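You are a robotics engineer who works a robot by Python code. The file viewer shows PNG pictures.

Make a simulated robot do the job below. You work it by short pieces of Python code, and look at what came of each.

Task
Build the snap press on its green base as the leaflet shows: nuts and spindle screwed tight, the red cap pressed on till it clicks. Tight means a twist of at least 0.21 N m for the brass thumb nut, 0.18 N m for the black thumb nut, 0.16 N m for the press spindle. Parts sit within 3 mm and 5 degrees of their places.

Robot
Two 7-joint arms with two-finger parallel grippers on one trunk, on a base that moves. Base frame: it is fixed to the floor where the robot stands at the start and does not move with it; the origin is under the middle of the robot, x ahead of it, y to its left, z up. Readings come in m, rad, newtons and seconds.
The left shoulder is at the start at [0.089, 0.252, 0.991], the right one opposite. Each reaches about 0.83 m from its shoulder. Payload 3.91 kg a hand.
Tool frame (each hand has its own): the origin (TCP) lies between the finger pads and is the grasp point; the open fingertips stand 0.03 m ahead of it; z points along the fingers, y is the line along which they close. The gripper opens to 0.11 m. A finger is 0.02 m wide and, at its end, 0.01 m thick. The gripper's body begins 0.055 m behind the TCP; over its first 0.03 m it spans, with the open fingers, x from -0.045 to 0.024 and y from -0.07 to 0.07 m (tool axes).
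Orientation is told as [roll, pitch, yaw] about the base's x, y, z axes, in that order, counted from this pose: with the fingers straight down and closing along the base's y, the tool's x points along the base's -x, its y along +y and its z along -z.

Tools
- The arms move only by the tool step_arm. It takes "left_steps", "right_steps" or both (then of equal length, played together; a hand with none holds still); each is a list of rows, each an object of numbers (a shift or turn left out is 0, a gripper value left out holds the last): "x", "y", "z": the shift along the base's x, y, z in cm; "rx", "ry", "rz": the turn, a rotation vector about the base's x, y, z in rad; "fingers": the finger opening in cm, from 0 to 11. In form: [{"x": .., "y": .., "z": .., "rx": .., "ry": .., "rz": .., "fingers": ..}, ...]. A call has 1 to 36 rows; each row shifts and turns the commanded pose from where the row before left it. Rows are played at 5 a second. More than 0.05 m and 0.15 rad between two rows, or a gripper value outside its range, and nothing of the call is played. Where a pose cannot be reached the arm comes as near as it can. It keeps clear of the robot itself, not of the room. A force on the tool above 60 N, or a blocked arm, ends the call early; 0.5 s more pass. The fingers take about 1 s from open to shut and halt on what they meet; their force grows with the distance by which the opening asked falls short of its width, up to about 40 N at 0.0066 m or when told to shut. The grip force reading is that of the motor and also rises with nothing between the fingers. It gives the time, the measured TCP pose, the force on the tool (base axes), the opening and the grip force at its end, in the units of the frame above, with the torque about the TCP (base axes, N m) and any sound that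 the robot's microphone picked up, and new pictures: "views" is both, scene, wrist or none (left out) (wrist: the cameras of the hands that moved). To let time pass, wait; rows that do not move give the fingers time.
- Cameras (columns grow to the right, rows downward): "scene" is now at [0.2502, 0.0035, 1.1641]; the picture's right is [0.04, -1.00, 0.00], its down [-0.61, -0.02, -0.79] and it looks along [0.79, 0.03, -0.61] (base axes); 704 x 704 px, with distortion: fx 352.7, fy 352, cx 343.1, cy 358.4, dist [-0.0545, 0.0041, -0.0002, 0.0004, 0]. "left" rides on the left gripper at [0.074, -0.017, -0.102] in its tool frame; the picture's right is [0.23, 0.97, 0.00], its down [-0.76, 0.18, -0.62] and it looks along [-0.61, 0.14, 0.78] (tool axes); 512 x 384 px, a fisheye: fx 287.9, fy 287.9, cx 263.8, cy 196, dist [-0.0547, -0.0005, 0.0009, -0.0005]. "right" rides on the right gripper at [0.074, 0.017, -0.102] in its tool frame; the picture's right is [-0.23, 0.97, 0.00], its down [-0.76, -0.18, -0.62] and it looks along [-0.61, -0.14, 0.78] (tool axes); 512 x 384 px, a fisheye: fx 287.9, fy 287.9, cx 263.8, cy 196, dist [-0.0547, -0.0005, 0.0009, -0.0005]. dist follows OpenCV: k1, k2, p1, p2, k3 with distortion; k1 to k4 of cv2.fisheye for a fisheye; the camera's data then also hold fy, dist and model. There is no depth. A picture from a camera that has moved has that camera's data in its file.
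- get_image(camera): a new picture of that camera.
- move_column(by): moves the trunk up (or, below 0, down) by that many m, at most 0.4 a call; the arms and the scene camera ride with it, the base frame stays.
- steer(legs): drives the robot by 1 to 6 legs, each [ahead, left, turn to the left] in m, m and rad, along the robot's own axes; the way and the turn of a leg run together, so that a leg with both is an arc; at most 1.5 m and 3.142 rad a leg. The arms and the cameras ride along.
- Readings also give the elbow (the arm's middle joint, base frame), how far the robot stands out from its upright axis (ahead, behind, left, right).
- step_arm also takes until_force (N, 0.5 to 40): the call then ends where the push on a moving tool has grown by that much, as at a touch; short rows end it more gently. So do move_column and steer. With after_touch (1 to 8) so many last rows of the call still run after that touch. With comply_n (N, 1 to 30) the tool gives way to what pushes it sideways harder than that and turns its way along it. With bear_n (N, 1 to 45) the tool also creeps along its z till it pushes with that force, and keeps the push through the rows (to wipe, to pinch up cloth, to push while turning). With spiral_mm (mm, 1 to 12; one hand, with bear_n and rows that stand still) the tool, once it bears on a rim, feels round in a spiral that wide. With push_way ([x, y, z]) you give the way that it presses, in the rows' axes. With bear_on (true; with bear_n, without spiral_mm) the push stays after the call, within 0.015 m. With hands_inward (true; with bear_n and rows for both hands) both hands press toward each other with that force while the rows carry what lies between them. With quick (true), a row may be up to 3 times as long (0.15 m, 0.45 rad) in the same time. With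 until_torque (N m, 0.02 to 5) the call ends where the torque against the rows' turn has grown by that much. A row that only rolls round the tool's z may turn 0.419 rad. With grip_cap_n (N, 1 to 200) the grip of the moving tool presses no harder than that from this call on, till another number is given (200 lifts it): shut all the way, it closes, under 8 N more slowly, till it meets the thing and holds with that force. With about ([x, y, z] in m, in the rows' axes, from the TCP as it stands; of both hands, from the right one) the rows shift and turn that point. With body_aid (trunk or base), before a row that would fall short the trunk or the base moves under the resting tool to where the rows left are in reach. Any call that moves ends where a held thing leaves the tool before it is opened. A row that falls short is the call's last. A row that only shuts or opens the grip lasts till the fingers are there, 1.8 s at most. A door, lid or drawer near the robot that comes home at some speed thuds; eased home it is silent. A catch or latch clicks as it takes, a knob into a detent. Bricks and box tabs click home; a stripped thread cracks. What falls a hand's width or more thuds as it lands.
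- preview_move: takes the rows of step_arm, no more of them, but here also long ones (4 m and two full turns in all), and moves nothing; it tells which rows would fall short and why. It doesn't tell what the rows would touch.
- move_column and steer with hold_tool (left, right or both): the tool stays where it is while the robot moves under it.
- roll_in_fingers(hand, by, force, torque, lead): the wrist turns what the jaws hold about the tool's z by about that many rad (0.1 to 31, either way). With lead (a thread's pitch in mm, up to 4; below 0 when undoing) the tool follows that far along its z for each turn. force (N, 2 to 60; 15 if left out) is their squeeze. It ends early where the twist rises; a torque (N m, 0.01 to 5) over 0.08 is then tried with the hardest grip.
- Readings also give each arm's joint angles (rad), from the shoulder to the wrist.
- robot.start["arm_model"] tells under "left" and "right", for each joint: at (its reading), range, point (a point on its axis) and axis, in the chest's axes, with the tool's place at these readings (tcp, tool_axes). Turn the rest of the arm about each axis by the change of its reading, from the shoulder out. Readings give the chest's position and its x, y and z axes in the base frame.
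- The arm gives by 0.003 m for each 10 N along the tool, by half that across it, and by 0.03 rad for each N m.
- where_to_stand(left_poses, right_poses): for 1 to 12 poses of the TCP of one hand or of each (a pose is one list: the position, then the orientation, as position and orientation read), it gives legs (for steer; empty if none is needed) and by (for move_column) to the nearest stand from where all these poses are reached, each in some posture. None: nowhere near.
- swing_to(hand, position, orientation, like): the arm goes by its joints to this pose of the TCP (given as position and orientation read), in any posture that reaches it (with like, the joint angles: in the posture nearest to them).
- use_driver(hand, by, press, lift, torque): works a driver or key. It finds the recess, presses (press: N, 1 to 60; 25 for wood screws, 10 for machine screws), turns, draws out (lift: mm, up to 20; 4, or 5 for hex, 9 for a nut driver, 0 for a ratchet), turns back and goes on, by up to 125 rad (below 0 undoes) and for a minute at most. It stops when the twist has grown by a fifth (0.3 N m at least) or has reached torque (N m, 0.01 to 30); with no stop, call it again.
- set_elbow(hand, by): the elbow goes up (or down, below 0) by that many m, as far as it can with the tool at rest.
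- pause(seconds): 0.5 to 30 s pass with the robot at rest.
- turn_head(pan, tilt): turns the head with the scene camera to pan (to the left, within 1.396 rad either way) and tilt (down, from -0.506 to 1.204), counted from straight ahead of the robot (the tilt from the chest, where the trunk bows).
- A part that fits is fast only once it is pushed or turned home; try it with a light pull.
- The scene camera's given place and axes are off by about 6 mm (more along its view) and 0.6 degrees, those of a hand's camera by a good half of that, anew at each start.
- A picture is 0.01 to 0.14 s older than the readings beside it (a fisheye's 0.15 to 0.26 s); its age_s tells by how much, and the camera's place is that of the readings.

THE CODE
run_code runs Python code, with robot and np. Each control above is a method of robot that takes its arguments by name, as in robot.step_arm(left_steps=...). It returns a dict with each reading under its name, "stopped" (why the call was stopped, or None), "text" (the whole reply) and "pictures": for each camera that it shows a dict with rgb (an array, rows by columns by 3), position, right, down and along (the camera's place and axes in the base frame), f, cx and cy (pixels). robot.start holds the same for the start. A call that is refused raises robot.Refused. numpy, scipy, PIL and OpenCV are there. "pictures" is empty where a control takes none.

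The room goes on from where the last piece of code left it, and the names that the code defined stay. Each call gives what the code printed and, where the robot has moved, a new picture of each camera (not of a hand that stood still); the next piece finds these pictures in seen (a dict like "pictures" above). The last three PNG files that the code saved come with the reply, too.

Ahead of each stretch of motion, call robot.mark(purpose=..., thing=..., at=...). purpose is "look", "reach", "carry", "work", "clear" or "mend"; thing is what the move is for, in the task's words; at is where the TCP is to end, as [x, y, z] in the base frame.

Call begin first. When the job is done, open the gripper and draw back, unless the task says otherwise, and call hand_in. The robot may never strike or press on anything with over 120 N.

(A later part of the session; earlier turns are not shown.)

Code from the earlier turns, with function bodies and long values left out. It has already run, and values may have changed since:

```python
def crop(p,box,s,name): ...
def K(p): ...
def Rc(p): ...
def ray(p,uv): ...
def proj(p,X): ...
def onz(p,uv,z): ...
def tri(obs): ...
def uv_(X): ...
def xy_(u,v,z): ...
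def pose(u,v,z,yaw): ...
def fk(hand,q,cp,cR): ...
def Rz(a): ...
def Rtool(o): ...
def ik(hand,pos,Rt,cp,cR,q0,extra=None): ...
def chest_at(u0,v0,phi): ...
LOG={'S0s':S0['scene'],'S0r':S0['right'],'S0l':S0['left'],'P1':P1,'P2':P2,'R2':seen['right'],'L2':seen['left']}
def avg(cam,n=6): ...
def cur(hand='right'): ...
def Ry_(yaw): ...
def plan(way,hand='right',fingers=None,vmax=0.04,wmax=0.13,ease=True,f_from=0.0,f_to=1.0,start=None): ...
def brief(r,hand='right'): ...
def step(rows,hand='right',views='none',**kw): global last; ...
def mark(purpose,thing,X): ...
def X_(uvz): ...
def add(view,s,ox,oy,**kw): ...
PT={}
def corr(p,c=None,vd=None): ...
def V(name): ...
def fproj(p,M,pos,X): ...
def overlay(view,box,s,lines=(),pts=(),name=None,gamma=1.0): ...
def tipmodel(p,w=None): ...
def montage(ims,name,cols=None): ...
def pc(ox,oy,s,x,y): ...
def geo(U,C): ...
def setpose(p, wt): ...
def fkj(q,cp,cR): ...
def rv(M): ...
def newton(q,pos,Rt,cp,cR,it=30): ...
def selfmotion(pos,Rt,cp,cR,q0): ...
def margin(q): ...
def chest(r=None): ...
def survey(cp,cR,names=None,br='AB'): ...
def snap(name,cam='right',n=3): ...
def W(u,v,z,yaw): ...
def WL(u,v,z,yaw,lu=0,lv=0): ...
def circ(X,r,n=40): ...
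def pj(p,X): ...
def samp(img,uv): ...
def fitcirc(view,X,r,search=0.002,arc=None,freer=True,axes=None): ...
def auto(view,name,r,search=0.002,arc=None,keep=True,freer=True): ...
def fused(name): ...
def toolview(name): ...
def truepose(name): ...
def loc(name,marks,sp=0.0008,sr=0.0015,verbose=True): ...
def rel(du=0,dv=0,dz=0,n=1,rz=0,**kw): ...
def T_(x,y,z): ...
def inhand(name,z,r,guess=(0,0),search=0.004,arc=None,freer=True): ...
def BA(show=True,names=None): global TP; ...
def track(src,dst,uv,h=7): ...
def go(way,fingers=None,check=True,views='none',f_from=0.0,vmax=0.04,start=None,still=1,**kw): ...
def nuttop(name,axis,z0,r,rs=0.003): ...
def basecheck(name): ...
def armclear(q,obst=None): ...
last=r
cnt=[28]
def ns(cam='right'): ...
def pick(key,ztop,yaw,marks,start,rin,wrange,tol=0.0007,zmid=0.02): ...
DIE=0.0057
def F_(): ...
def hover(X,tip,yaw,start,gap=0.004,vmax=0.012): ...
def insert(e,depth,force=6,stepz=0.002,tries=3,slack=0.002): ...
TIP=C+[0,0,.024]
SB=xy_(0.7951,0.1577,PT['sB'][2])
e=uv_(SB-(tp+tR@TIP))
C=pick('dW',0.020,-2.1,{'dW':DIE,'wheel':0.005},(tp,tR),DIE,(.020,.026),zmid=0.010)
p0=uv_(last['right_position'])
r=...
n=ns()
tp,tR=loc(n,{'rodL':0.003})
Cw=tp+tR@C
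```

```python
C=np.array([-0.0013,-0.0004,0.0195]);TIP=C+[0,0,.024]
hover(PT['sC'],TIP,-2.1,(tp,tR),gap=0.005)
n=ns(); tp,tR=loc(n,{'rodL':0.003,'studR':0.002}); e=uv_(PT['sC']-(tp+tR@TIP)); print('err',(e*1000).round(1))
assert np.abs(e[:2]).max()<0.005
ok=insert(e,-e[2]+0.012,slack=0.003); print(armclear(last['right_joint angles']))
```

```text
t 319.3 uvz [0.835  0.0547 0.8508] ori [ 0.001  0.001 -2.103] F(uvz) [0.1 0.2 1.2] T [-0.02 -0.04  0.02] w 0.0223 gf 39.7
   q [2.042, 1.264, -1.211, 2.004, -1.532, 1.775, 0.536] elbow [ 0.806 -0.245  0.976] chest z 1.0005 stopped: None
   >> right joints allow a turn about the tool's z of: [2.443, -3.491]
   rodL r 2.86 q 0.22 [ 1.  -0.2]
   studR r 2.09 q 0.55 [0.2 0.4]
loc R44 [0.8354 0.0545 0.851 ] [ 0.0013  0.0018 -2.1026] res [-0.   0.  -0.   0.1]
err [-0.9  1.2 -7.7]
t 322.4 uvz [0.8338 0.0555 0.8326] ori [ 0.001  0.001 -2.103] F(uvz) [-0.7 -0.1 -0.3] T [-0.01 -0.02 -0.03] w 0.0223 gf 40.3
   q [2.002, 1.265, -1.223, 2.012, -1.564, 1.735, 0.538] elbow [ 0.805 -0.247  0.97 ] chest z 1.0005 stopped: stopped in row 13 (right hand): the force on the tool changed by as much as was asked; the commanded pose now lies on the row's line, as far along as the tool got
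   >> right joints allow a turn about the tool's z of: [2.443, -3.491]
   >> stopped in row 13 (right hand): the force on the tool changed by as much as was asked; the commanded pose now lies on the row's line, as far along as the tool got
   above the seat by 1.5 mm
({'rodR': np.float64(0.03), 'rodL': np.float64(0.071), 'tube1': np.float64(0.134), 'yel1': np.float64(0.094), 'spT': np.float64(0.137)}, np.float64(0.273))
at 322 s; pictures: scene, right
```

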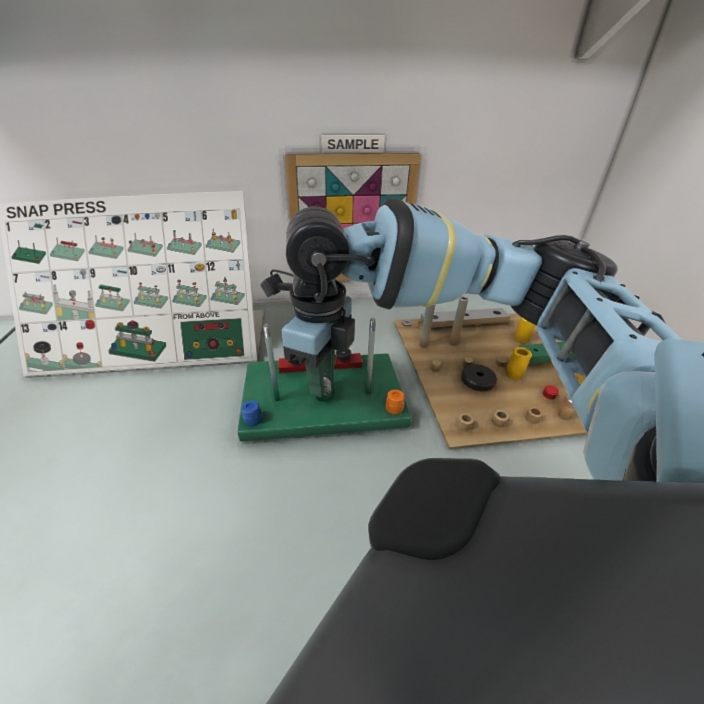

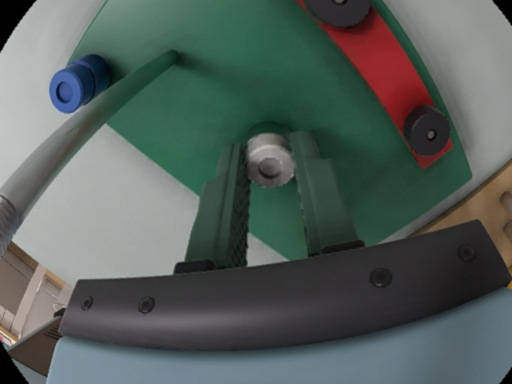

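```python
print(last['chest position'],last['chest axes'],last['robot x, y, heading'],last['trunk travel left (down, up)'])
for k in ('P4','P6','P9','P11','P14','P20','P26','P27','P32','P38'):
    p=LOG[k]; print(k,uv_(p['position']),p['along'])
```

```text
[0.2855, 0.0722, 1.0005] [[0.4243, 0.6841, -0.5933], [-0.8498, 0.5271, -0.0001], [0.3127, 0.5042, 0.805]] [0.2442, 0.0103, 1.017] [-0.247, 0.268]
P4 [0.44   0.0743 1.1673] [ 0.7882  0.052  -0.6132]
P6 [0.4405 0.0746 1.1653] [ 0.7882  0.0519 -0.6133]
P9 [0.441  0.0752 1.1629] [ 0.7881  0.0519 -0.6133]
P11 [0.4402 0.0749 1.1644] [ 0.7884  0.052  -0.613 ]
P14 [0.4405 0.0748 1.1652] [ 0.7881  0.0518 -0.6133]
P20 [0.4402 0.0745 1.1662] [ 0.7882  0.0519 -0.6132]
P26 [0.4396 0.0738 1.1697] [ 0.7882  0.0519 -0.6133]
P27 [0.4394 0.0735 1.1709] [ 0.7882  0.0519 -0.6132]
P32 [0.4401 0.0744 1.1662] [ 0.7882  0.0519 -0.6132]
P38 [0.4396 0.0739 1.1689] [ 0.7882  0.0519 -0.6132]
at 322 s; pictures: none, as the robot has not moved
```

```python
mark('clear','white die',xy_(0.834,0.0555,0.95))
r=step([dict(fingers=3.4),dict()])
r=robot.move_column(by=0.12); last=r; brief(r); print(r['chest position'],r['chest axes'],r['left_position'],r['head pan, tilt'])
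cp,cR=chest(); print('shoulder',uv_(fkj(np.array(r['right_joint angles']),cp,cR)[2][1]))
```

```text
t 323.1 uvz [0.8361 0.0555 0.8328] ori [ 0.001  0.001 -2.103] F(uvz) [-0.4 -0.9  0.5] T [-0.01  0.    0.03] w 0.0343 gf 0.1
   q [2.002, 1.265, -1.223, 2.009, -1.564, 1.735, 0.534] elbow [ 0.805 -0.247  0.97 ] chest z 1.0005 stopped: None
   >> right joints allow a turn about the tool's z of: [2.443, -3.491]
t 325.1 uvz [0.8359 0.0558 0.9517] ori [ 0.001  0.    -2.103] F(uvz) [-0.3 -0.6  0.8] T [-0.01  0.    0.01] w 0.0343 gf 0.1
   q [1.573, 1.134, -0.805, 1.934, -1.674, 1.916, 0.501] elbow [ 0.795 -0.23   1.042] chest z 1.1116 stopped: None
[0.2737, 0.0551, 1.1116] [[0.4581, 0.7386, -0.4946], [-0.8498, 0.5271, 0.0001], [0.2607, 0.4203, 0.8691]] [0.3321, 0.433, 1.191] [-0.949, 0.66]
shoulder [ 0.4783 -0.149   1.1017]
at 325 s; pictures: scene, right, left
```

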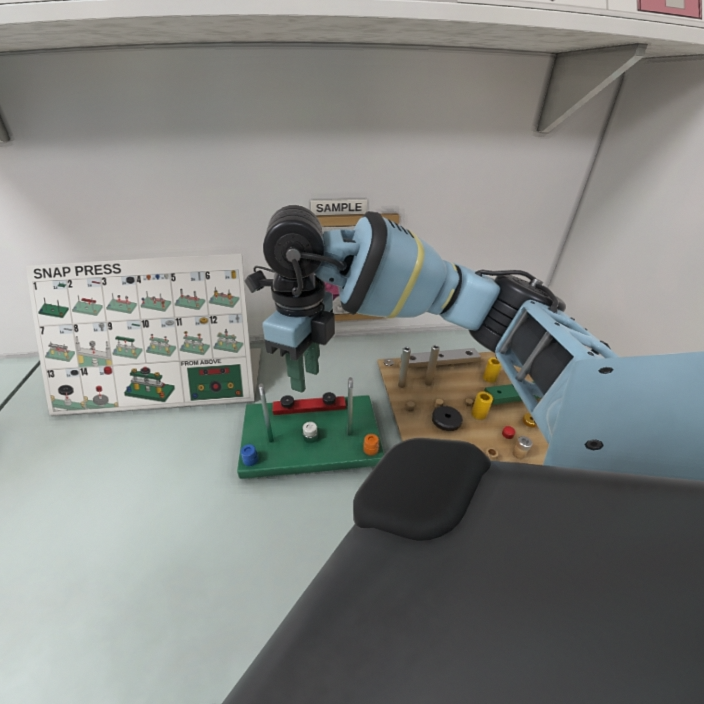

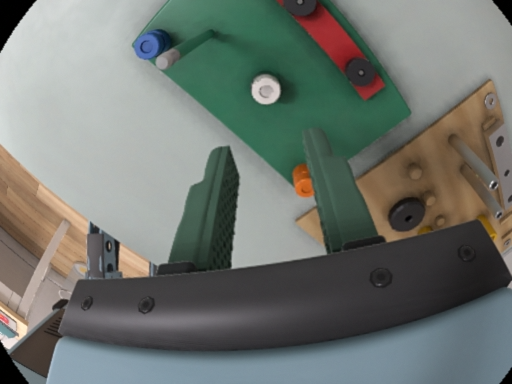

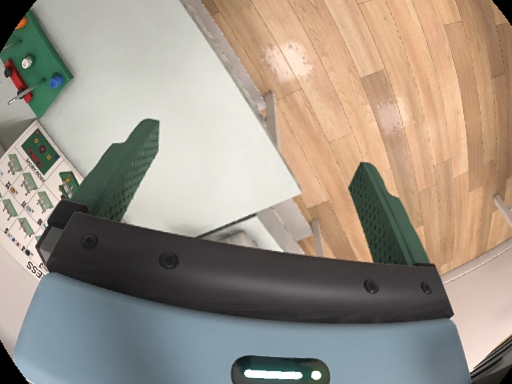

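```python
mark('reach','steel tube',xy_(0.9703,-0.1488,0.853))
r=go([W(0.895,0.015,0.958,-1.95),W(0.958,-0.12,0.938,-1.65),W(0.9703,-0.1488,0.908,-1.571)],fingers=2.8,still=2,vmax=0.035)
n=ns(); tp,tR=loc(n,{'tube1':0.0047,'washL':0.0115})
overlay(n,(0,0,512,280),2.7,pts=[PT[k] for k in('tube1','tube2','washL','barL','barC','barR','wheel')],lines=[circ(PT['tube1'],.0047),circ(PT['tube1']-[0,0,.099],.008)],name='a.png')
```

```text
t 327.6 uvz [ 0.9683 -0.1486  0.909 ] ori [-0.005  0.    -1.57 ] F(uvz) [ 0.2  0.2 -0.1] T [-0.02 -0.01 -0.03] w 0.0284 gf 0.1
   q [1.363, 1.607, -0.89, 1.595, -1.545, 1.529, -0.735] elbow [ 0.741 -0.358  1.112] chest z 1.1136 stopped: None
   >> right joints allow a turn about the tool's z of: [3.665, -2.269]
   tube1 r 4.37 q 0.36 [ 0.2 -1. ]
   washL r 11.71 q 0.25 [ 0.9 -0.3]
loc R45 [ 0.9684 -0.1489  0.9079] [-0.0042  0.0001 -1.5697] res [ 0.1 -0.3 -0.3  0.3]
at 328 s; pictures: scene, right, a.png
```

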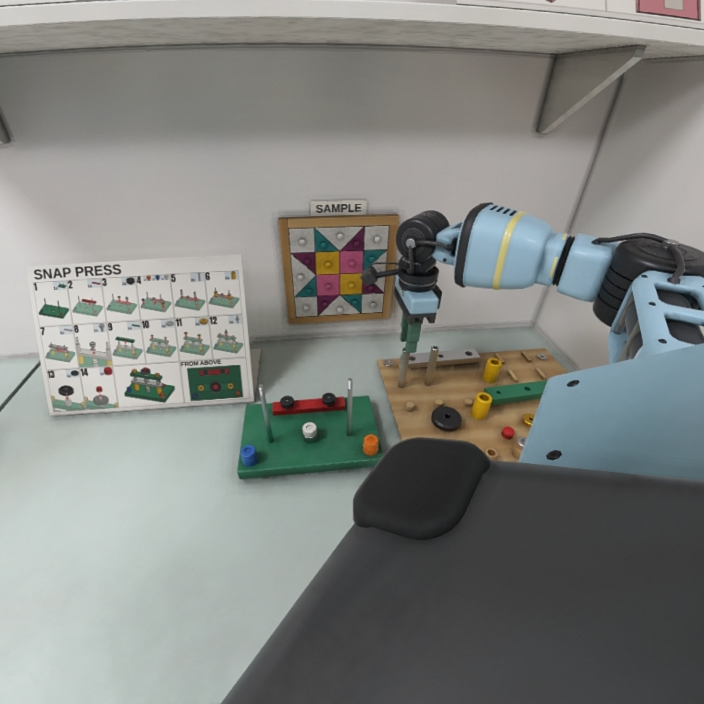

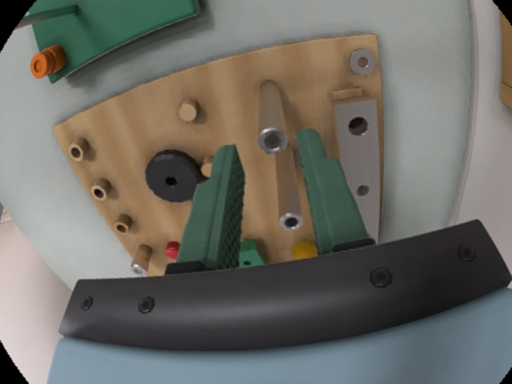

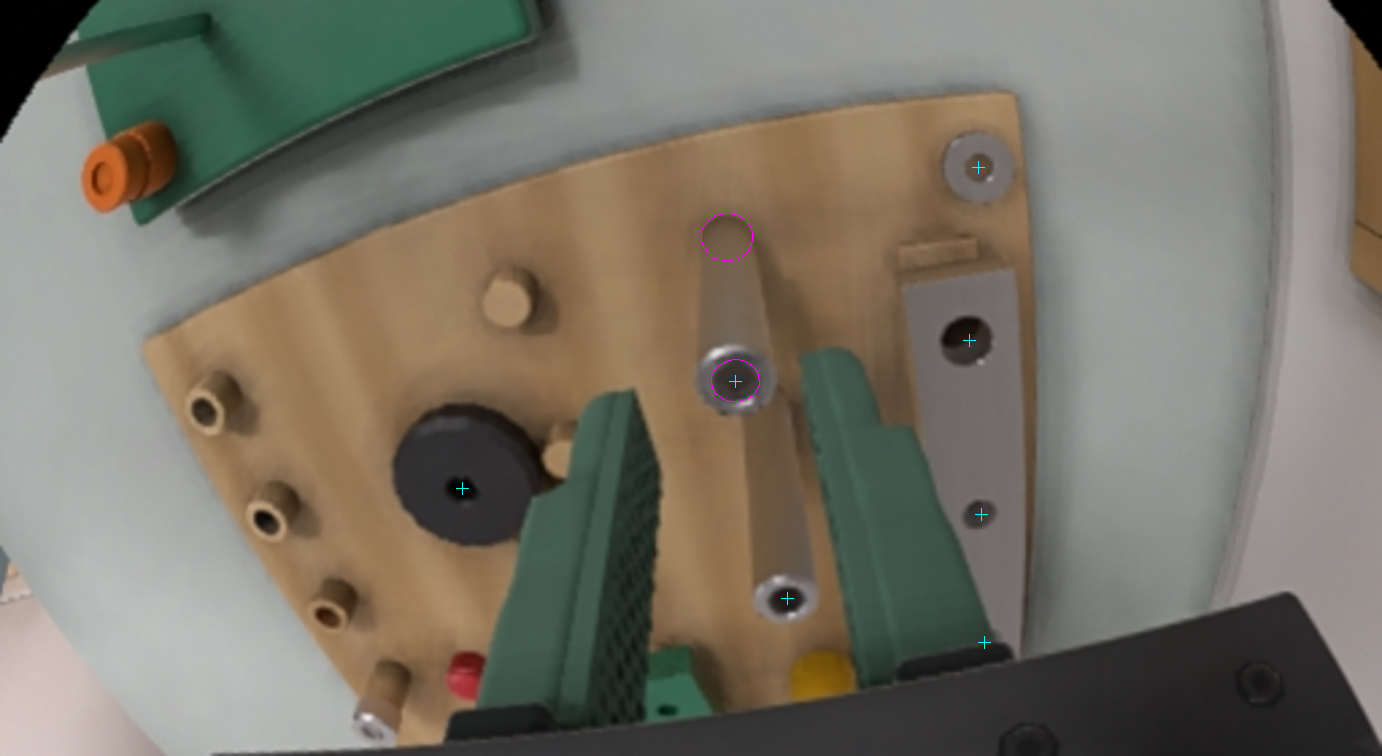

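```python
auto(n,'washL',0.0115);auto(n,'barL',0.0085);auto(n,'barC',0.006);auto(n,'tube1',0.0045);auto(n,'tube2',0.0045);auto(n,'wheel',0.005)
d=BA(show=['washL','barL','barC','barR','tube1','tube2'])
tp,tR=truepose(n)
C=pick('tube1',-0.012,-1.571,{'tube1':0.0046,'washL':0.0115,'barL':0.0085},(tp,tR),0.0046,(.012,.018),zmid=0.02)
nG='R%d'%cnt[0]
mark('carry','steel tube',xy_(0.8332,0.1248,0.874))
p0=uv_(last['right_position'])
r=go([W(p0[0],p0[1],0.90,-1.571),W(0.958,-0.12,0.96,-1.571),W(0.91,0.02,1.01,-1.571),W(0.85,0.11,1.024,-1.571),W(0.8332,0.1248,1.02,-1.571)],still=2,vmax=0.035)
n=ns(); ps=ns('scene'); C=inhand(n,C[2],0.0046,C[:2],0.002)
tp,tR=truepose(n)
Cw=tp+tR@C; Bw=tp+tR@(C+[0,0,.0995])
montage([overlay(n,(150,20,390,260),4,pts=[PT[k] for k in('rodL','rodLb','studL')],lines=[circ(Cw,.0046),circ(Bw,.008)]),overlay(ps,(215,290,315,450),6,pts=[PT['rodL']],lines=[circ(Bw,.008)])],'a.png')
```

```text
R45 washL [ 1.0529 -0.1375  0.768 ] r 11.68 mm q 0.25 shift [0.3 0.3]
R45 barL [ 1.0375 -0.1886  0.7873] r 8.38 mm q 0.52 shift [-0.9  0.1]
R45 barC [ 1.0394 -0.2588  0.7873] r 6.32 mm q 0.40 shift [-0.7  0.1]
R45 tube1 [ 0.97   -0.1486  0.8658] r 4.34 mm q 0.36 shift [-0.1 -0.2]
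R45 tube2 [ 0.9699 -0.2089  0.8656] r 4.13 mm q 0.54 shift [-0.4 -0.4]
R45 wheel [ 0.8585 -0.2102  0.7819] r 4.77 mm q 0.49 shift [-0.5  0.1]
scene [ 3.4 -1.5 -3.  -1.3  9.1  0.8] +- [0.7 0.8 0.8 1.2 1.1 1.1]
right [-3.3 -1.7  9.5  1.4  7.  -1.7] +- [0.2 0.5 0.7 1.1 1.  0.9]
rms {'P1': 0.31, 'P3': 0.49, 'P4': 0.39, 'P6': 0.46, 'R10': 0.17, 'R11': 0.15, 'R12': 0.38, 'R15': 0.43, 'R2': 0.45, 'R21': 0.2, 'R22': 0.51, 'R28': 0.45, 'R3': 0.62, 'R31': 0.36, 'R37': 0.13, 'R45': 0.15, 'R5': 0.51, 'R6': 0.36, 'R7': 0.3, 'R8': 0.26, 'R9': 0.47, 'S0s': 0.31}
TP [  9.5152  29.5108   0.7018  23.1589  25.1427  45.9089 -64.1475]
washL   [ 1.0532 -0.1379  0.7677] sd [0.8 0.5 1.3] maxres 0.7 R3
tube1   [ 0.9702 -0.1485  0.8659] sd [0.4 0.4 0.9] maxres 0.5 P1
tube2   [ 0.9703 -0.2086  0.8658] sd [0.4 0.4 0.9] maxres 0.6 S0s
barL    [ 1.0379 -0.1887  0.7877] sd [0.7 0.5 1.1] maxres 0.2 R6
barC    [ 1.0398 -0.2588  0.7877] sd [0.8 0.6 1.1] maxres 0.2 P1
barR    [ 1.0422 -0.3293  0.7877] sd [1.2 0.8 1.1] maxres 0.2 P1
t 330.2 uvz [ 0.9717 -0.1484  0.8534] ori [ 0.006 -0.002 -1.573] F(uvz) [-0.6  0.1  0. ] T [-0.03 -0.01 -0.02] w 0.0284 gf 0.0
   q [1.281, 1.58, -0.951, 1.571, -1.569, 1.384, -0.737] elbow [ 0.745 -0.351  1.103] chest z 1.1136 stopped: None
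   >> right joints allow a turn about the tool's z of: [3.665, -2.269]
   tube1 r 4.38 q 0.40 [0.7 0.5]
   washL r 11.83 q 0.29 [0.6 0.1]
   barL r 8.56 q 0.46 [0.3 0.4]
loc R46 [ 0.9716 -0.1484  0.8536] [ 0.0055 -0.0018 -1.5716] res [-0.1  0.1 -0.2 -0.1  0.2  0. ]
trim [-1.4 -0.1  0.4]
t 331.1 uvz [ 0.9697 -0.1486  0.8541] ori [ 0.006 -0.001 -1.573] F(uvz) [-1.4 -0.1  0.7] T [-0.01  0.02  0.02] w 0.0156 gf 39.8
   q [1.279, 1.581, -0.951, 1.574, -1.567, 1.381, -0.733] elbow [ 0.745 -0.353  1.101] chest z 1.1136 stopped: None
   >> right joints allow a turn about the tool's z of: [3.665, -2.269]
   washL r 11.94 q 0.31 [-0.2 -1.1]
   barL r 8.60 q 0.46 [-0.4 -1.1]
loc R47 [ 0.9701 -0.1479  0.8534] [ 0.0053 -0.0008 -1.5718] res [-0.1 -0.1  0.2 -0.1]
in hand [ -0.96  -0.11 -12.52] r 4.37 q 0.34
t 334.5 uvz [0.8346 0.1246 1.0218] ori [-0.003  0.001 -1.57 ] F(uvz) [-0.4 -0.2 -1.3] T [-0.02  0.    0.  ] w 0.0155 gf 39.9
   q [2.15, 0.99, -1.346, 1.726, -1.485, 1.841, 0.023] elbow [ 0.809 -0.173  1.129] chest z 1.1158 stopped: None
   >> right joints allow a turn about the tool's z of: [2.967, -2.967]
in hand [ -0.17  -1.55 -12.52] r 5.41 q 0.33
at 335 s; pictures: scene, right, a.png
```

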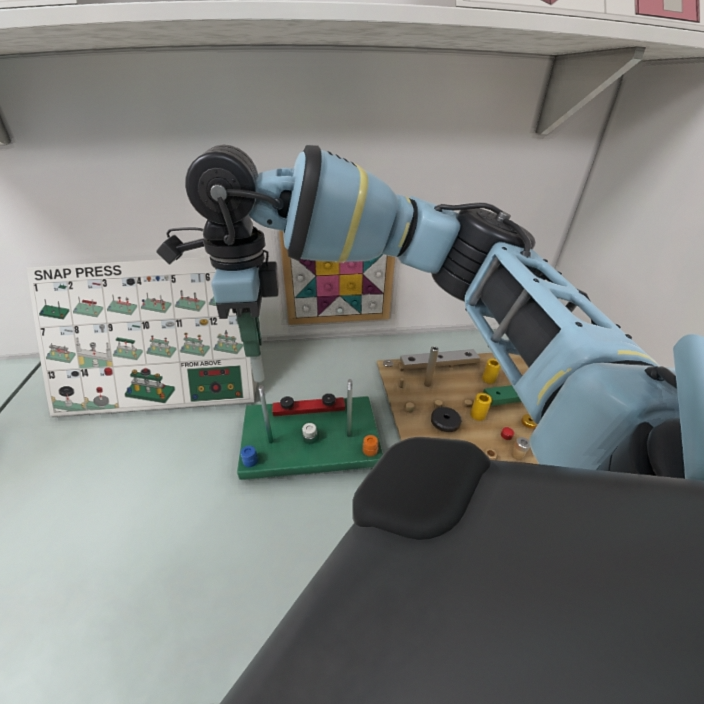

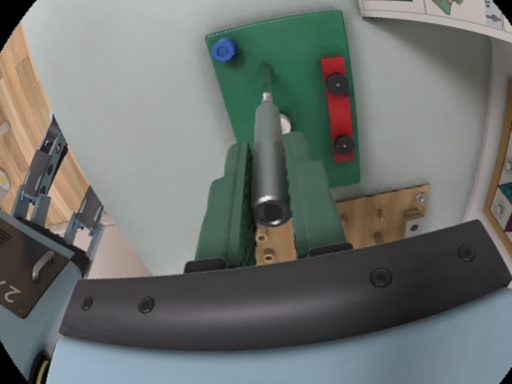

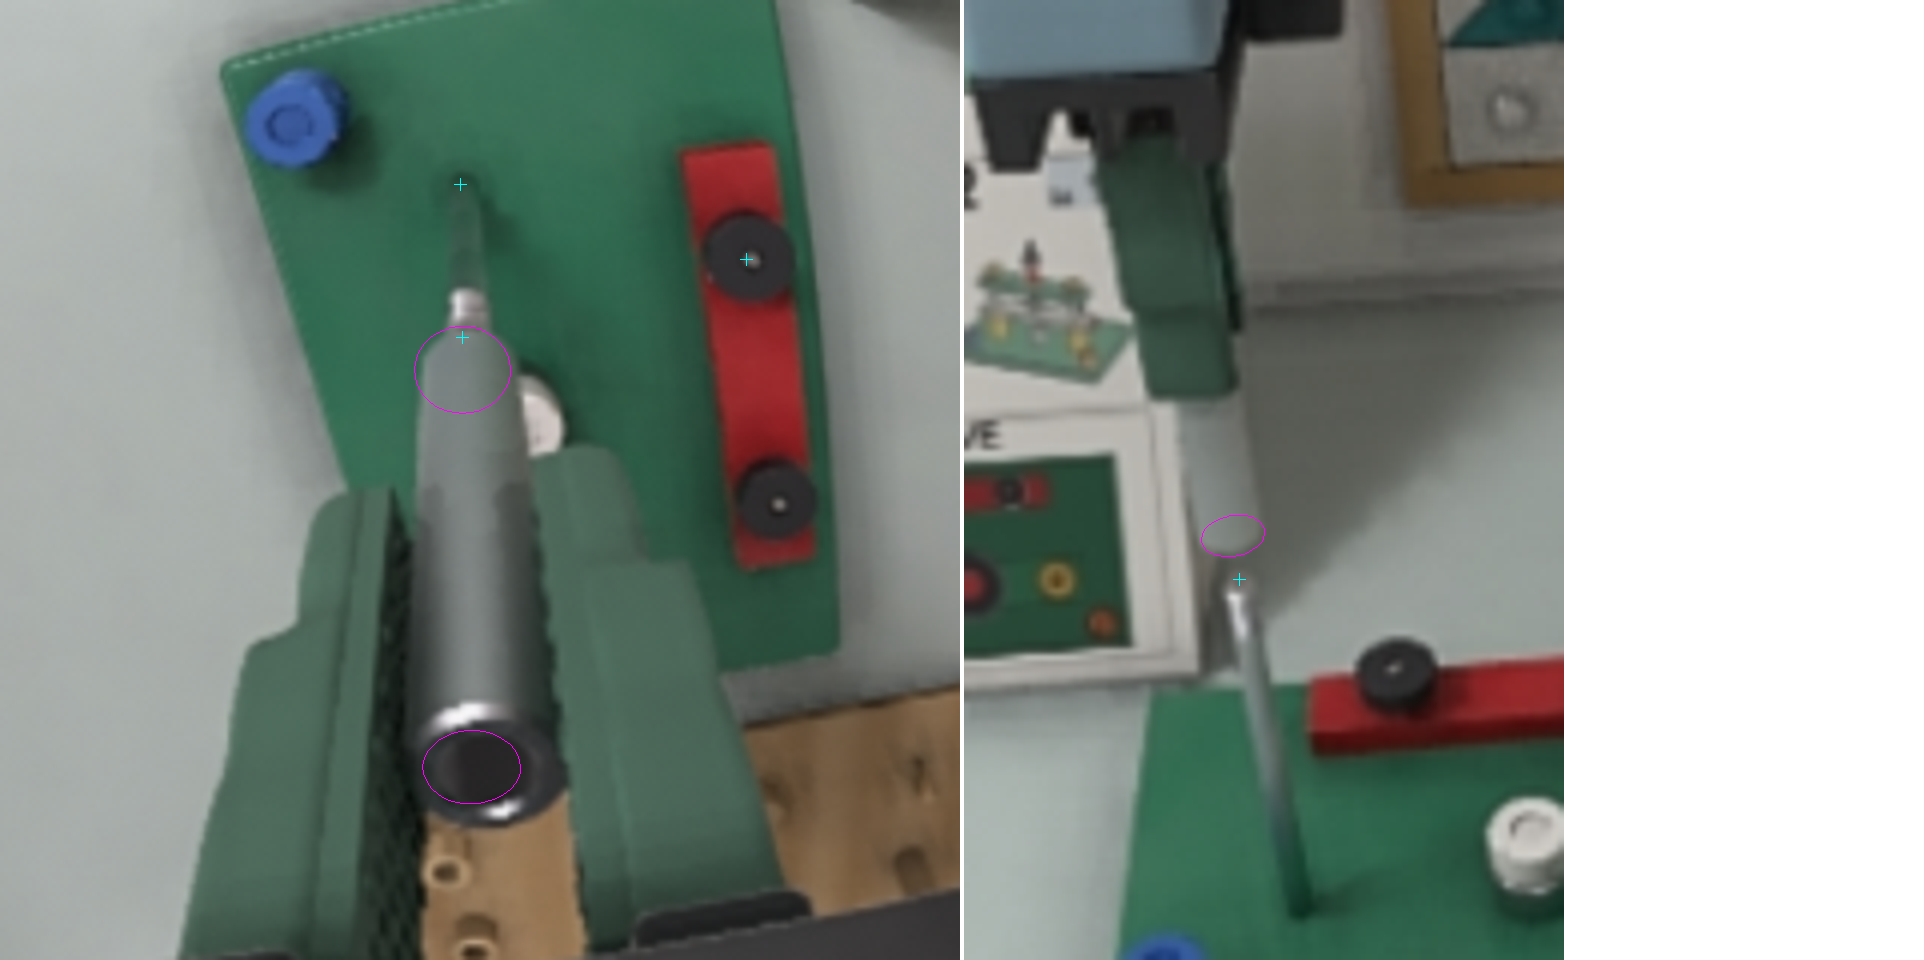

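```python
tg_,Rg=truepose(nG); top=Rg.T@(PT['tube1']-tg_); bot=Rg.T@(PT['tube1']-[0,0,.0998]-tg_); print(top*1000,bot*1000)
C=np.array([-.00096,-.0001,-.0125]); TIP=bot-top+C; TIP[1]=0
tp,tR=loc(n,{'studL':0.002,'studR':0.002})
Cw=tp+tR@C; Bw=tp+tR@TIP; print('bottom',uv_(Bw),'rod',uv_(PT['rodL']))
def silh(p,A,B,r):
    d_=np.cross(B-A,A-p['position']); d_/=np.linalg.norm(d_); s=np.linspace(0,1,12)[:,None]
    return [A+(B-A)*s+d_*r,A+(B-A)*s-d_*r]
montage([overlay(n,(235,50,305,140),10,lines=[circ(Bw+[0,0,.001],.008)]+silh(V(n),Cw,Bw,.008)+silh(V(n),PT['rodL'],PT['rodLb'],.004)),overlay(ps,(235,345,285,415),13,lines=[circ(Bw,.008)]+silh(V(ps),Cw,Bw,.008)+silh(V(ps),PT['rodL'],PT['rodLb'],.004))],'a.png')
```

```text
[ -0.6294   0.1359 -12.5177] [-0.5527 -0.3892 87.2809]
   studL r 1.94 q 0.48 [ 1.5 -0.3]
   studR r 1.90 q 0.51 [ 1.3 -0.4]
loc R48 [0.8339 0.1246 1.0208] [-0.0043  0.0011 -1.5705] res [-0.3  0.  -0.1 -0. ]
bottom [0.8335 0.1238 0.9335] rod [0.8332 0.1248 0.9189]
at 335 s; pictures: a.png
```

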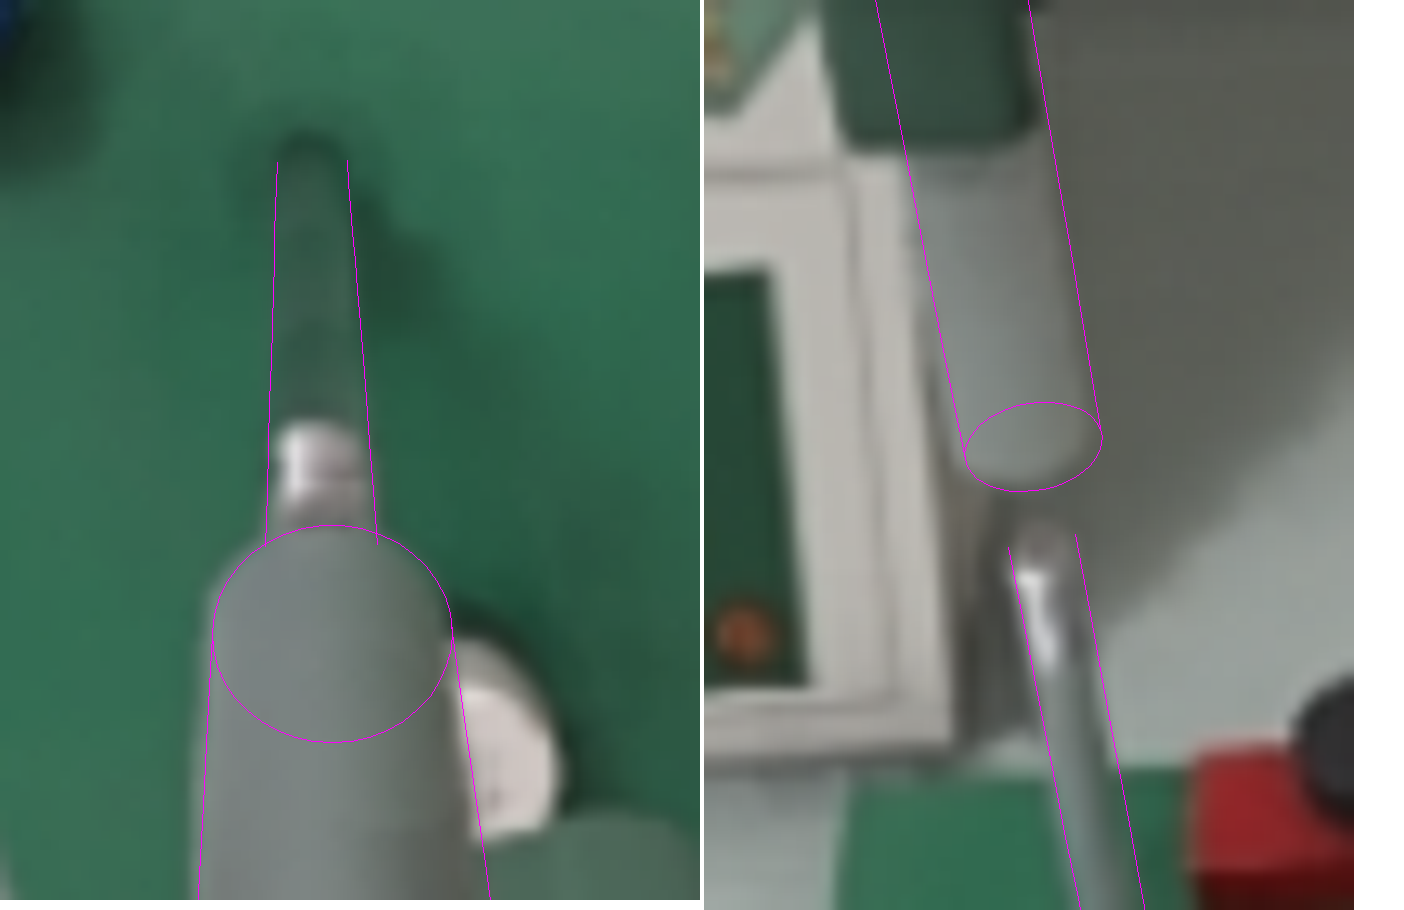

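```python
def slide(zend,first=(0,0),lead=0.0,force=6,fine=0.006,coarse=0.005,tries=5,slack=0.003):
    """down to zend (TCP reading); short rows at the start and at the seat; gives way sideways at each early stop."""
    lat=np.array(first,float)
    for i in range(tries):
        left=last['right_position'][2]-zend+0.003; rows=rel(lat[0],lat[1],-0.0005); left-=0.0005
        a=min(lead if i==0 else 0.004,left)
        if a>0: rows+=rel(dz=-a,n=int(np.ceil(a/0.003))); left-=a
        b=max(0,left-fine-0.003)
        if b>0: rows+=rel(dz=-b,n=min(36-len(rows)-4,int(np.ceil(b/coarse)))); left-=b
        if left>0: rows+=rel(dz=-left,n=min(4,int(np.ceil(left/0.002))))
        r=step(rows,until_force=force)
        gap=r['right_position'][2]-zend; print('   above the seat by %.1f mm'%(gap*1000))
        if gap<slack: return True
        f=F_()[:2]
        if np.linalg.norm(f)<1.5: return False
        lat=f/np.linalg.norm(f)*min(0.0012,max(0.0005,np.linalg.norm(f)*0.0002))
    return False
BASE=0.7855
ok=slide(BASE+TIP[2]+0.0005,first=(0,0.001),lead=0.021); print(ok,armclear(last['right_joint angles']))
```

```text
t 342.0 uvz [0.8337 0.1245 0.8716] ori [-0.003  0.001 -1.572] F(uvz) [-0.5 -1.   3.1] T [-0.05  0.02 -0.01] w 0.0155 gf 39.6
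   q [1.937, 1.025, -1.485, 1.775, -1.655, 1.541, 0.017] elbow [ 0.809 -0.18   1.075] chest z 1.1099 stopped: None
   >> right joints allow a turn about the tool's z of: [2.967, -2.967]
   above the seat by -1.7 mm
True ({'rodR': np.float64(0.088), 'rodL': np.float64(0.089), 'tube1': np.float64(0.191), 'yel1': np.float64(0.203), 'spT': np.float64(0.25)}, np.float64(0.336))
at 342 s; pictures: scene, right
```

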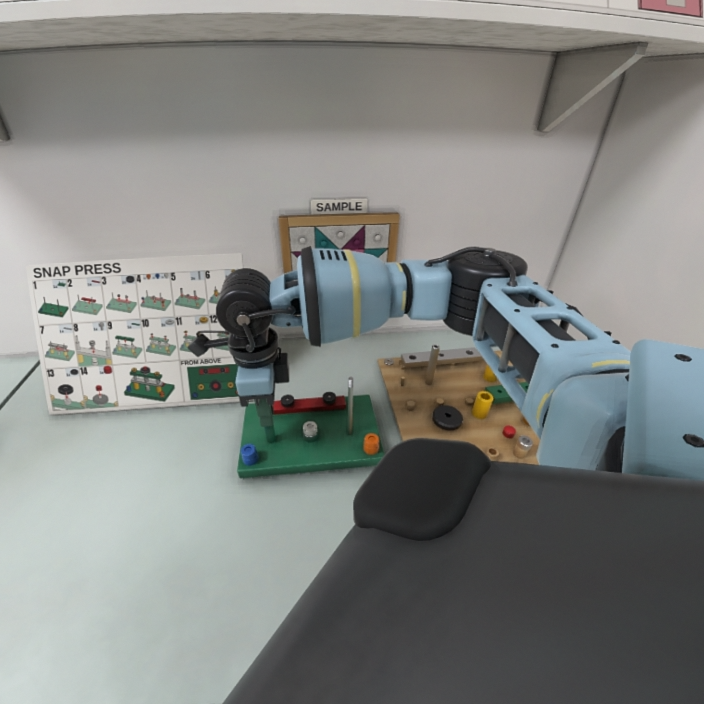

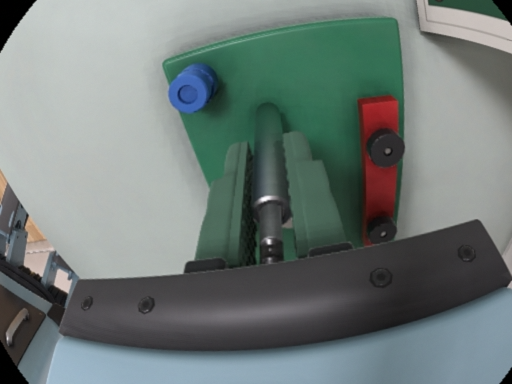

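```python
mark('clear','steel tube',xy_(0.8337,0.10,0.92))
r=step([dict(fingers=2.8),dict()])
mark('reach','steel tube',xy_(0.9703,-0.2086,0.853))
r=go([W(0.8337,0.112,0.905,-1.571),W(0.836,0.075,0.94,-1.571),W(0.895,0.01,0.955,-1.571),W(0.958,-0.17,0.935,-1.571),W(0.9703,-0.2086,0.908,-1.571)],still=2,vmax=0.035)
n=ns(); tp,tR=loc(n,{'tube2':0.0045,'barL':0.0085,'wheel':0.005})
C=pick('tube2',-0.012,-1.571,{'tube2':0.0045,'barL':0.0085,'wheel':0.005},(tp,tR),0.0045,(.012,.018),zmid=0.02)
nG='R%d'%cnt[0]
tg_,Rg=truepose(nG); top=Rg.T@(PT['tube2']-tg_); bot=Rg.T@(PT['tube2']-[0,0,.0998]-tg_); print(top*1000,bot*1000)
TIP=bot-top+(C+top)/2; TIP[1]=0
mark('carry','steel tube',xy_(0.8335,-0.0151,0.873))
p0=uv_(last['right_position'])
r=go([W(p0[0],p0[1],0.90,-1.571),W(0.95,-0.17,0.965,-1.571),W(0.895,-0.08,1.012,-1.571),W(0.85,-0.028,1.022,-1.571),W(0.8335,-0.0151,1.018,-1.571)],still=2,vmax=0.035)
n=ns(); ps=ns('scene')
tp,tR=loc(n,{'studR':0.002})
Cw=tp+tR@C; Bw=tp+tR@TIP; print('bottom',uv_(Bw),'rod',uv_(PT['rodR']))
montage([overlay(n,(235,50,305,140),10,lines=[circ(Bw+[0,0,.001],.008)]+silh(V(n),Cw,Bw,.008)+silh(V(n),PT['rodR'],PT['rodRb'],.004)),overlay(ps,(325,340,375,410),13,lines=[circ(Bw,.008)]+silh(V(ps),Cw,Bw,.008)+silh(V(ps),PT['rodR'],PT['rodRb'],.004))],'a.png')
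```

```text
t 343.2 uvz [0.8337 0.1246 0.8715] ori [-0.001  0.001 -1.572] F(uvz) [ 0.1  0.1 -0.7] T [ 0.02  0.01 -0.01] w 0.0282 gf 0.0
   q [1.937, 1.025, -1.484, 1.777, -1.655, 1.543, 0.019] elbow [ 0.809 -0.18   1.075] chest z 1.1098 stopped: None
   >> right joints allow a turn about the tool's z of: [2.967, -2.967]
t 346.5 uvz [ 0.9684 -0.2097  0.9056] ori [-0.002 -0.005 -1.563] F(uvz) [0.6 0.3 0.4] T [-0.02 -0.01  0.03] w 0.0282 gf 0.1
   q [1.918, 1.71, -1.435, 1.571, -1.548, 1.539, -0.876] elbow [ 0.715 -0.384  1.103] chest z 1.1086 stopped: None
   >> right joints allow a turn about the tool's z of: [3.84, -2.094]
   tube2 r 4.36 q 0.42 [-0.4 -0.8]
   barL r 8.41 q 0.60 [-0.2 -0.7]
   wheel r 5.14 q 0.51 [ 0.6 -0.8]
loc R50 [ 0.9702 -0.2088  0.906 ] [-0.0026 -0.0047 -1.563 ] res [ 0.3 -0.3 -0.   0.1 -0.6  0.1]
t 349.1 uvz [ 0.9694 -0.2074  0.8527] ori [-0.002  0.005 -1.572] F(uvz) [ 0.5  0.3 -0.4] T [-0.02  0.02  0.  ] w 0.0282 gf 0.0
   q [1.833, 1.695, -1.517, 1.557, -1.532, 1.368, -0.871] elbow [ 0.723 -0.381  1.103] chest z 1.1086 stopped: None
   >> right joints allow a turn about the tool's z of: [3.84, -2.094]
   tube2 r 4.44 q 0.41 [-1.2  0.1]
   barL r 8.53 q 0.59 [-0.9  0.8]
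   wheel r 4.95 q 0.51 [-0.6  0.5]
loc R51 [ 0.9706 -0.2086  0.8529] [-0.0025  0.0036 -1.5713] res [ 0.3 -0.5  0.1  0.6 -0.5  0.3]
trim [-0.4 -0.   0.9]
t 350.0 uvz [ 0.9695 -0.2092  0.8545] ori [-0.002  0.005 -1.572] F(uvz) [0.3 0.6 0.1] T [0.01 0.01 0.  ] w 0.0153 gf 40.4
   q [1.833, 1.696, -1.513, 1.559, -1.532, 1.372, -0.871] elbow [ 0.72  -0.381  1.106] chest z 1.1086 stopped: None
   >> right joints allow a turn about the tool's z of: [3.84, -2.094]
   barL r 8.55 q 0.58 [-0.1 -0.5]
   wheel r 5.05 q 0.51 [-0.4 -0.8]
loc R52 [ 0.97   -0.2085  0.8544] [-0.0015  0.0046 -1.5723] res [ 0.   0.  -0.1 -0.2]
in hand [ -0.92  -0.39 -11.41] r 4.37 q 0.34
[ -0.1154   0.2839 -11.414 ] [-0.5709  0.4353 88.3848]
t 352.9 uvz [ 0.8329 -0.0142  1.0147] ori [ 0.002 -0.003 -1.571] F(uvz) [-0.2 -0.1 -1.1] T [-0.05 -0.   -0.01] w 0.0153 gf 40.4
   q [2.101, 1.396, -1.251, 2.014, -1.424, 1.871, -0.091] elbow [ 0.777 -0.298  1.113] chest z 1.1107 stopped: None
   >> right joints allow a turn about the tool's z of: [2.967, -2.793]
   studR r 1.93 q 0.53 [ 0.1 -0.5]
loc R53 [ 0.8331 -0.0135  1.0151] [ 0.0017 -0.003  -1.5711] res [-0.  -0.1]
bottom [ 0.8333 -0.0147  0.9267] rod [ 0.8335 -0.0151  0.9187]
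at 353 s; pictures: scene, right, a.png
```

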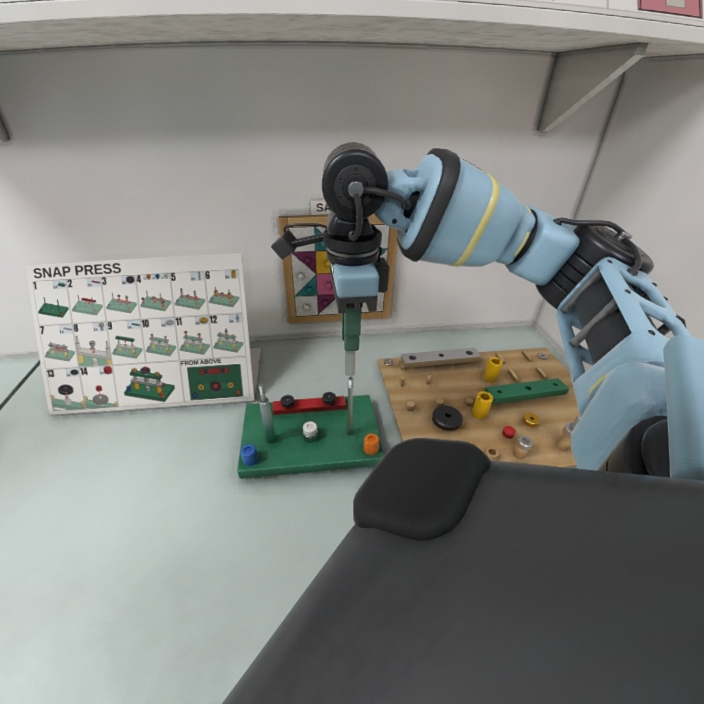

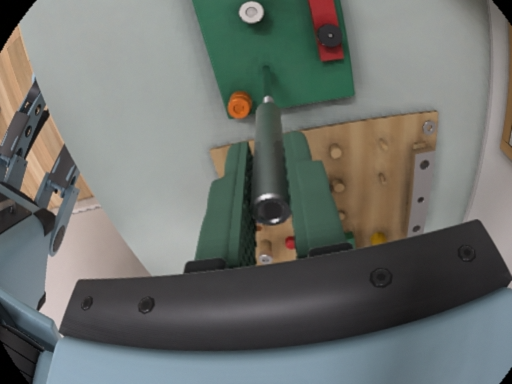

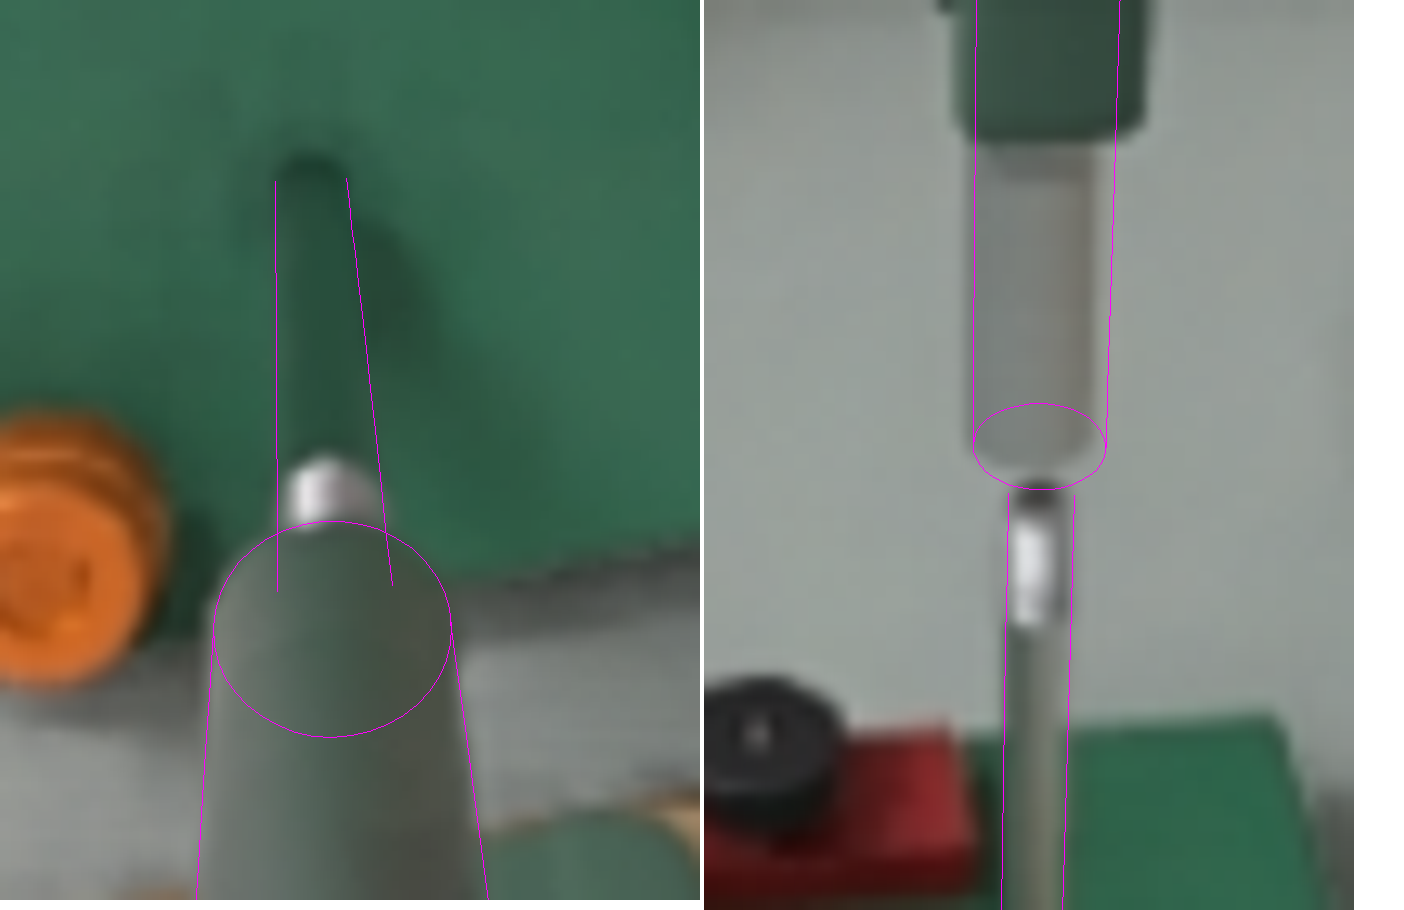

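```python
ok=slide(0.785+TIP[2]-0.0005,first=(0.0003,-0.0006),lead=0.015); print(ok,armclear(last['right_joint angles']))
```

```text
t 359.8 uvz [ 0.8342 -0.0145  0.8886] ori [ 0.002 -0.003 -1.571] F(uvz) [-3.8 -2.5 -1.1] T [ 0.01 -0.04  0.  ] w 0.0153 gf 39.6
   q [1.833, 1.447, -1.37, 2.063, -1.625, 1.541, -0.115] elbow [ 0.77  -0.314  1.09 ] chest z 1.1107 stopped: stopped in row 32 (right hand): the force on the tool changed by as much as was asked; the commanded pose now lies on the row's line, as far along as the tool got
   >> right joints allow a turn about the tool's z of: [2.967, -2.793]
   >> stopped in row 32 (right hand): the force on the tool changed by as much as was asked; the commanded pose now lies on the row's line, as far along as the tool got
   above the seat by 15.7 mm
t 362.4 uvz [ 0.8326 -0.0139  0.8723] ori [ 0.002 -0.001 -1.571] F(uvz) [ 0.9 -0.8 -0.2] T [0.04 0.02 0.02] w 0.0153 gf 40.4
   q [1.799, 1.445, -1.382, 2.063, -1.651, 1.501, -0.112] elbow [ 0.769 -0.317  1.084] chest z 1.1107 stopped: stopped in row 9 (right hand): the force on the tool changed by as much as was asked; the commanded pose now lies on the row's line, as far along as the tool got
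   >> right joints allow a turn about the tool's z of: [2.967, -2.793]
   >> stopped in row 9 (right hand): the force on the tool changed by as much as was asked; the commanded pose now lies on the row's line, as far along as the tool got
   above the seat by -0.6 mm
True ({'rodR': np.float64(0.089), 'rodL': np.float64(0.146), 'tube1': np.float64(0.189), 'yel1': np.float64(0.212), 'spT': np.float64(0.188)}, np.float64(0.204))
at 362 s; pictures: scene, right
```

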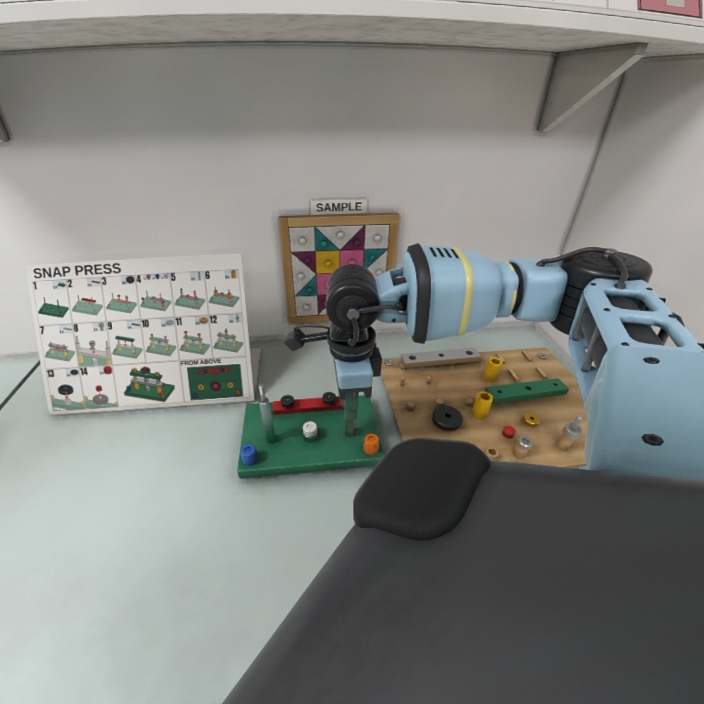

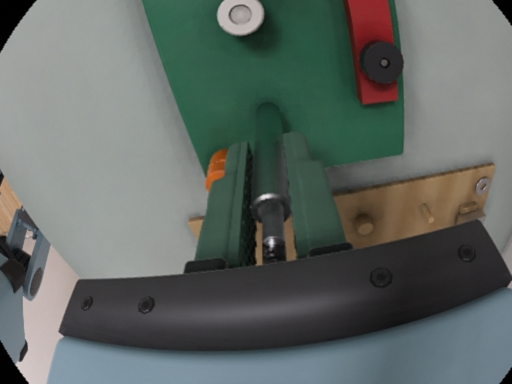

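```python
mark('clear','steel tube',xy_(0.8335,-0.05,0.91))
r=step([dict(fingers=3.8),dict()])
AL=0.42; RL=WL(0,0,0,-1.571,AL)[1]; G=np.array([0,0,0.017])
def GP(u,v,z,R=None):
    R=RL if R is None else R; return (xy_(u,v,z)-R@G,R)
Y=uv_(PT['yel1']); print(Y)
mark('reach','yellow sleeve',GP(Y[0],Y[1],Y[2]-0.014)[0])
r=go([W(0.8328,-0.03,0.895,-1.571),WL(0.835,-0.08,0.915,-1.571,0.08),WL(0.858,-0.23,0.90,-1.571,0.33),GP(Y[0],Y[1],Y[2]+0.03)],still=2,vmax=0.035)
print(armclear(r['right_joint angles']))
n=ns(); tp,tR=loc(n,{'yel1':0.0085,'brassL':0.004})
overlay(n,(0,0,512,280),2.7,pts=[PT[k] for k in('yel1','yel2','gL','gC','brassL','cap','dS')],lines=[circ(PT['yel1'],.0085),circ(PT['yel1'],.013)],name='a.png')
```

```text
t 363.1 uvz [ 0.8326 -0.0139  0.8723] ori [ 0.002 -0.001 -1.571] F(uvz) [-0.   0.5 -0.3] T [-0.02 -0.03  0.  ] w 0.0382 gf 0.1
   q [1.799, 1.445, -1.382, 2.063, -1.651, 1.501, -0.112] elbow [ 0.765 -0.314  1.084] chest z 1.1107 stopped: None
   >> right joints allow a turn about the tool's z of: [2.967, -2.793]
[ 0.8677 -0.2816  0.8157]
t 365.8 uvz [ 0.8687 -0.2893  0.8625] ori [ 0.003  0.421 -1.573] F(uvz) [0.7 0.1 0.1] T [-0.02 -0.01  0.02] w 0.0382 gf 0.1
   q [1.997, 2.175, -1.745, 1.775, -1.159, 1.161, -1.269] elbow [ 0.585 -0.463  1.112] chest z 1.1124 stopped: None
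   >> right joints allow a turn about the tool's z of: [5.934, -1.745]
({'rodR': np.float64(0.319), 'rodL': np.float64(0.453), 'tube1': np.float64(0.238), 'yel1': np.float64(0.173), 'spT': np.float64(0.15)}, np.float64(0.054))
   yel1 r 9.03 q 0.44 [-0.5  0.4]
   brassL r 6.03 q 0.16 [-3.4  3.2]
loc R55 [ 0.8698 -0.2906  0.8636] [ 0.0045  0.4187 -1.5682] res [-1.7 -0.8  2.7  1.3]
at 366 s; pictures: scene, right, a.png
```

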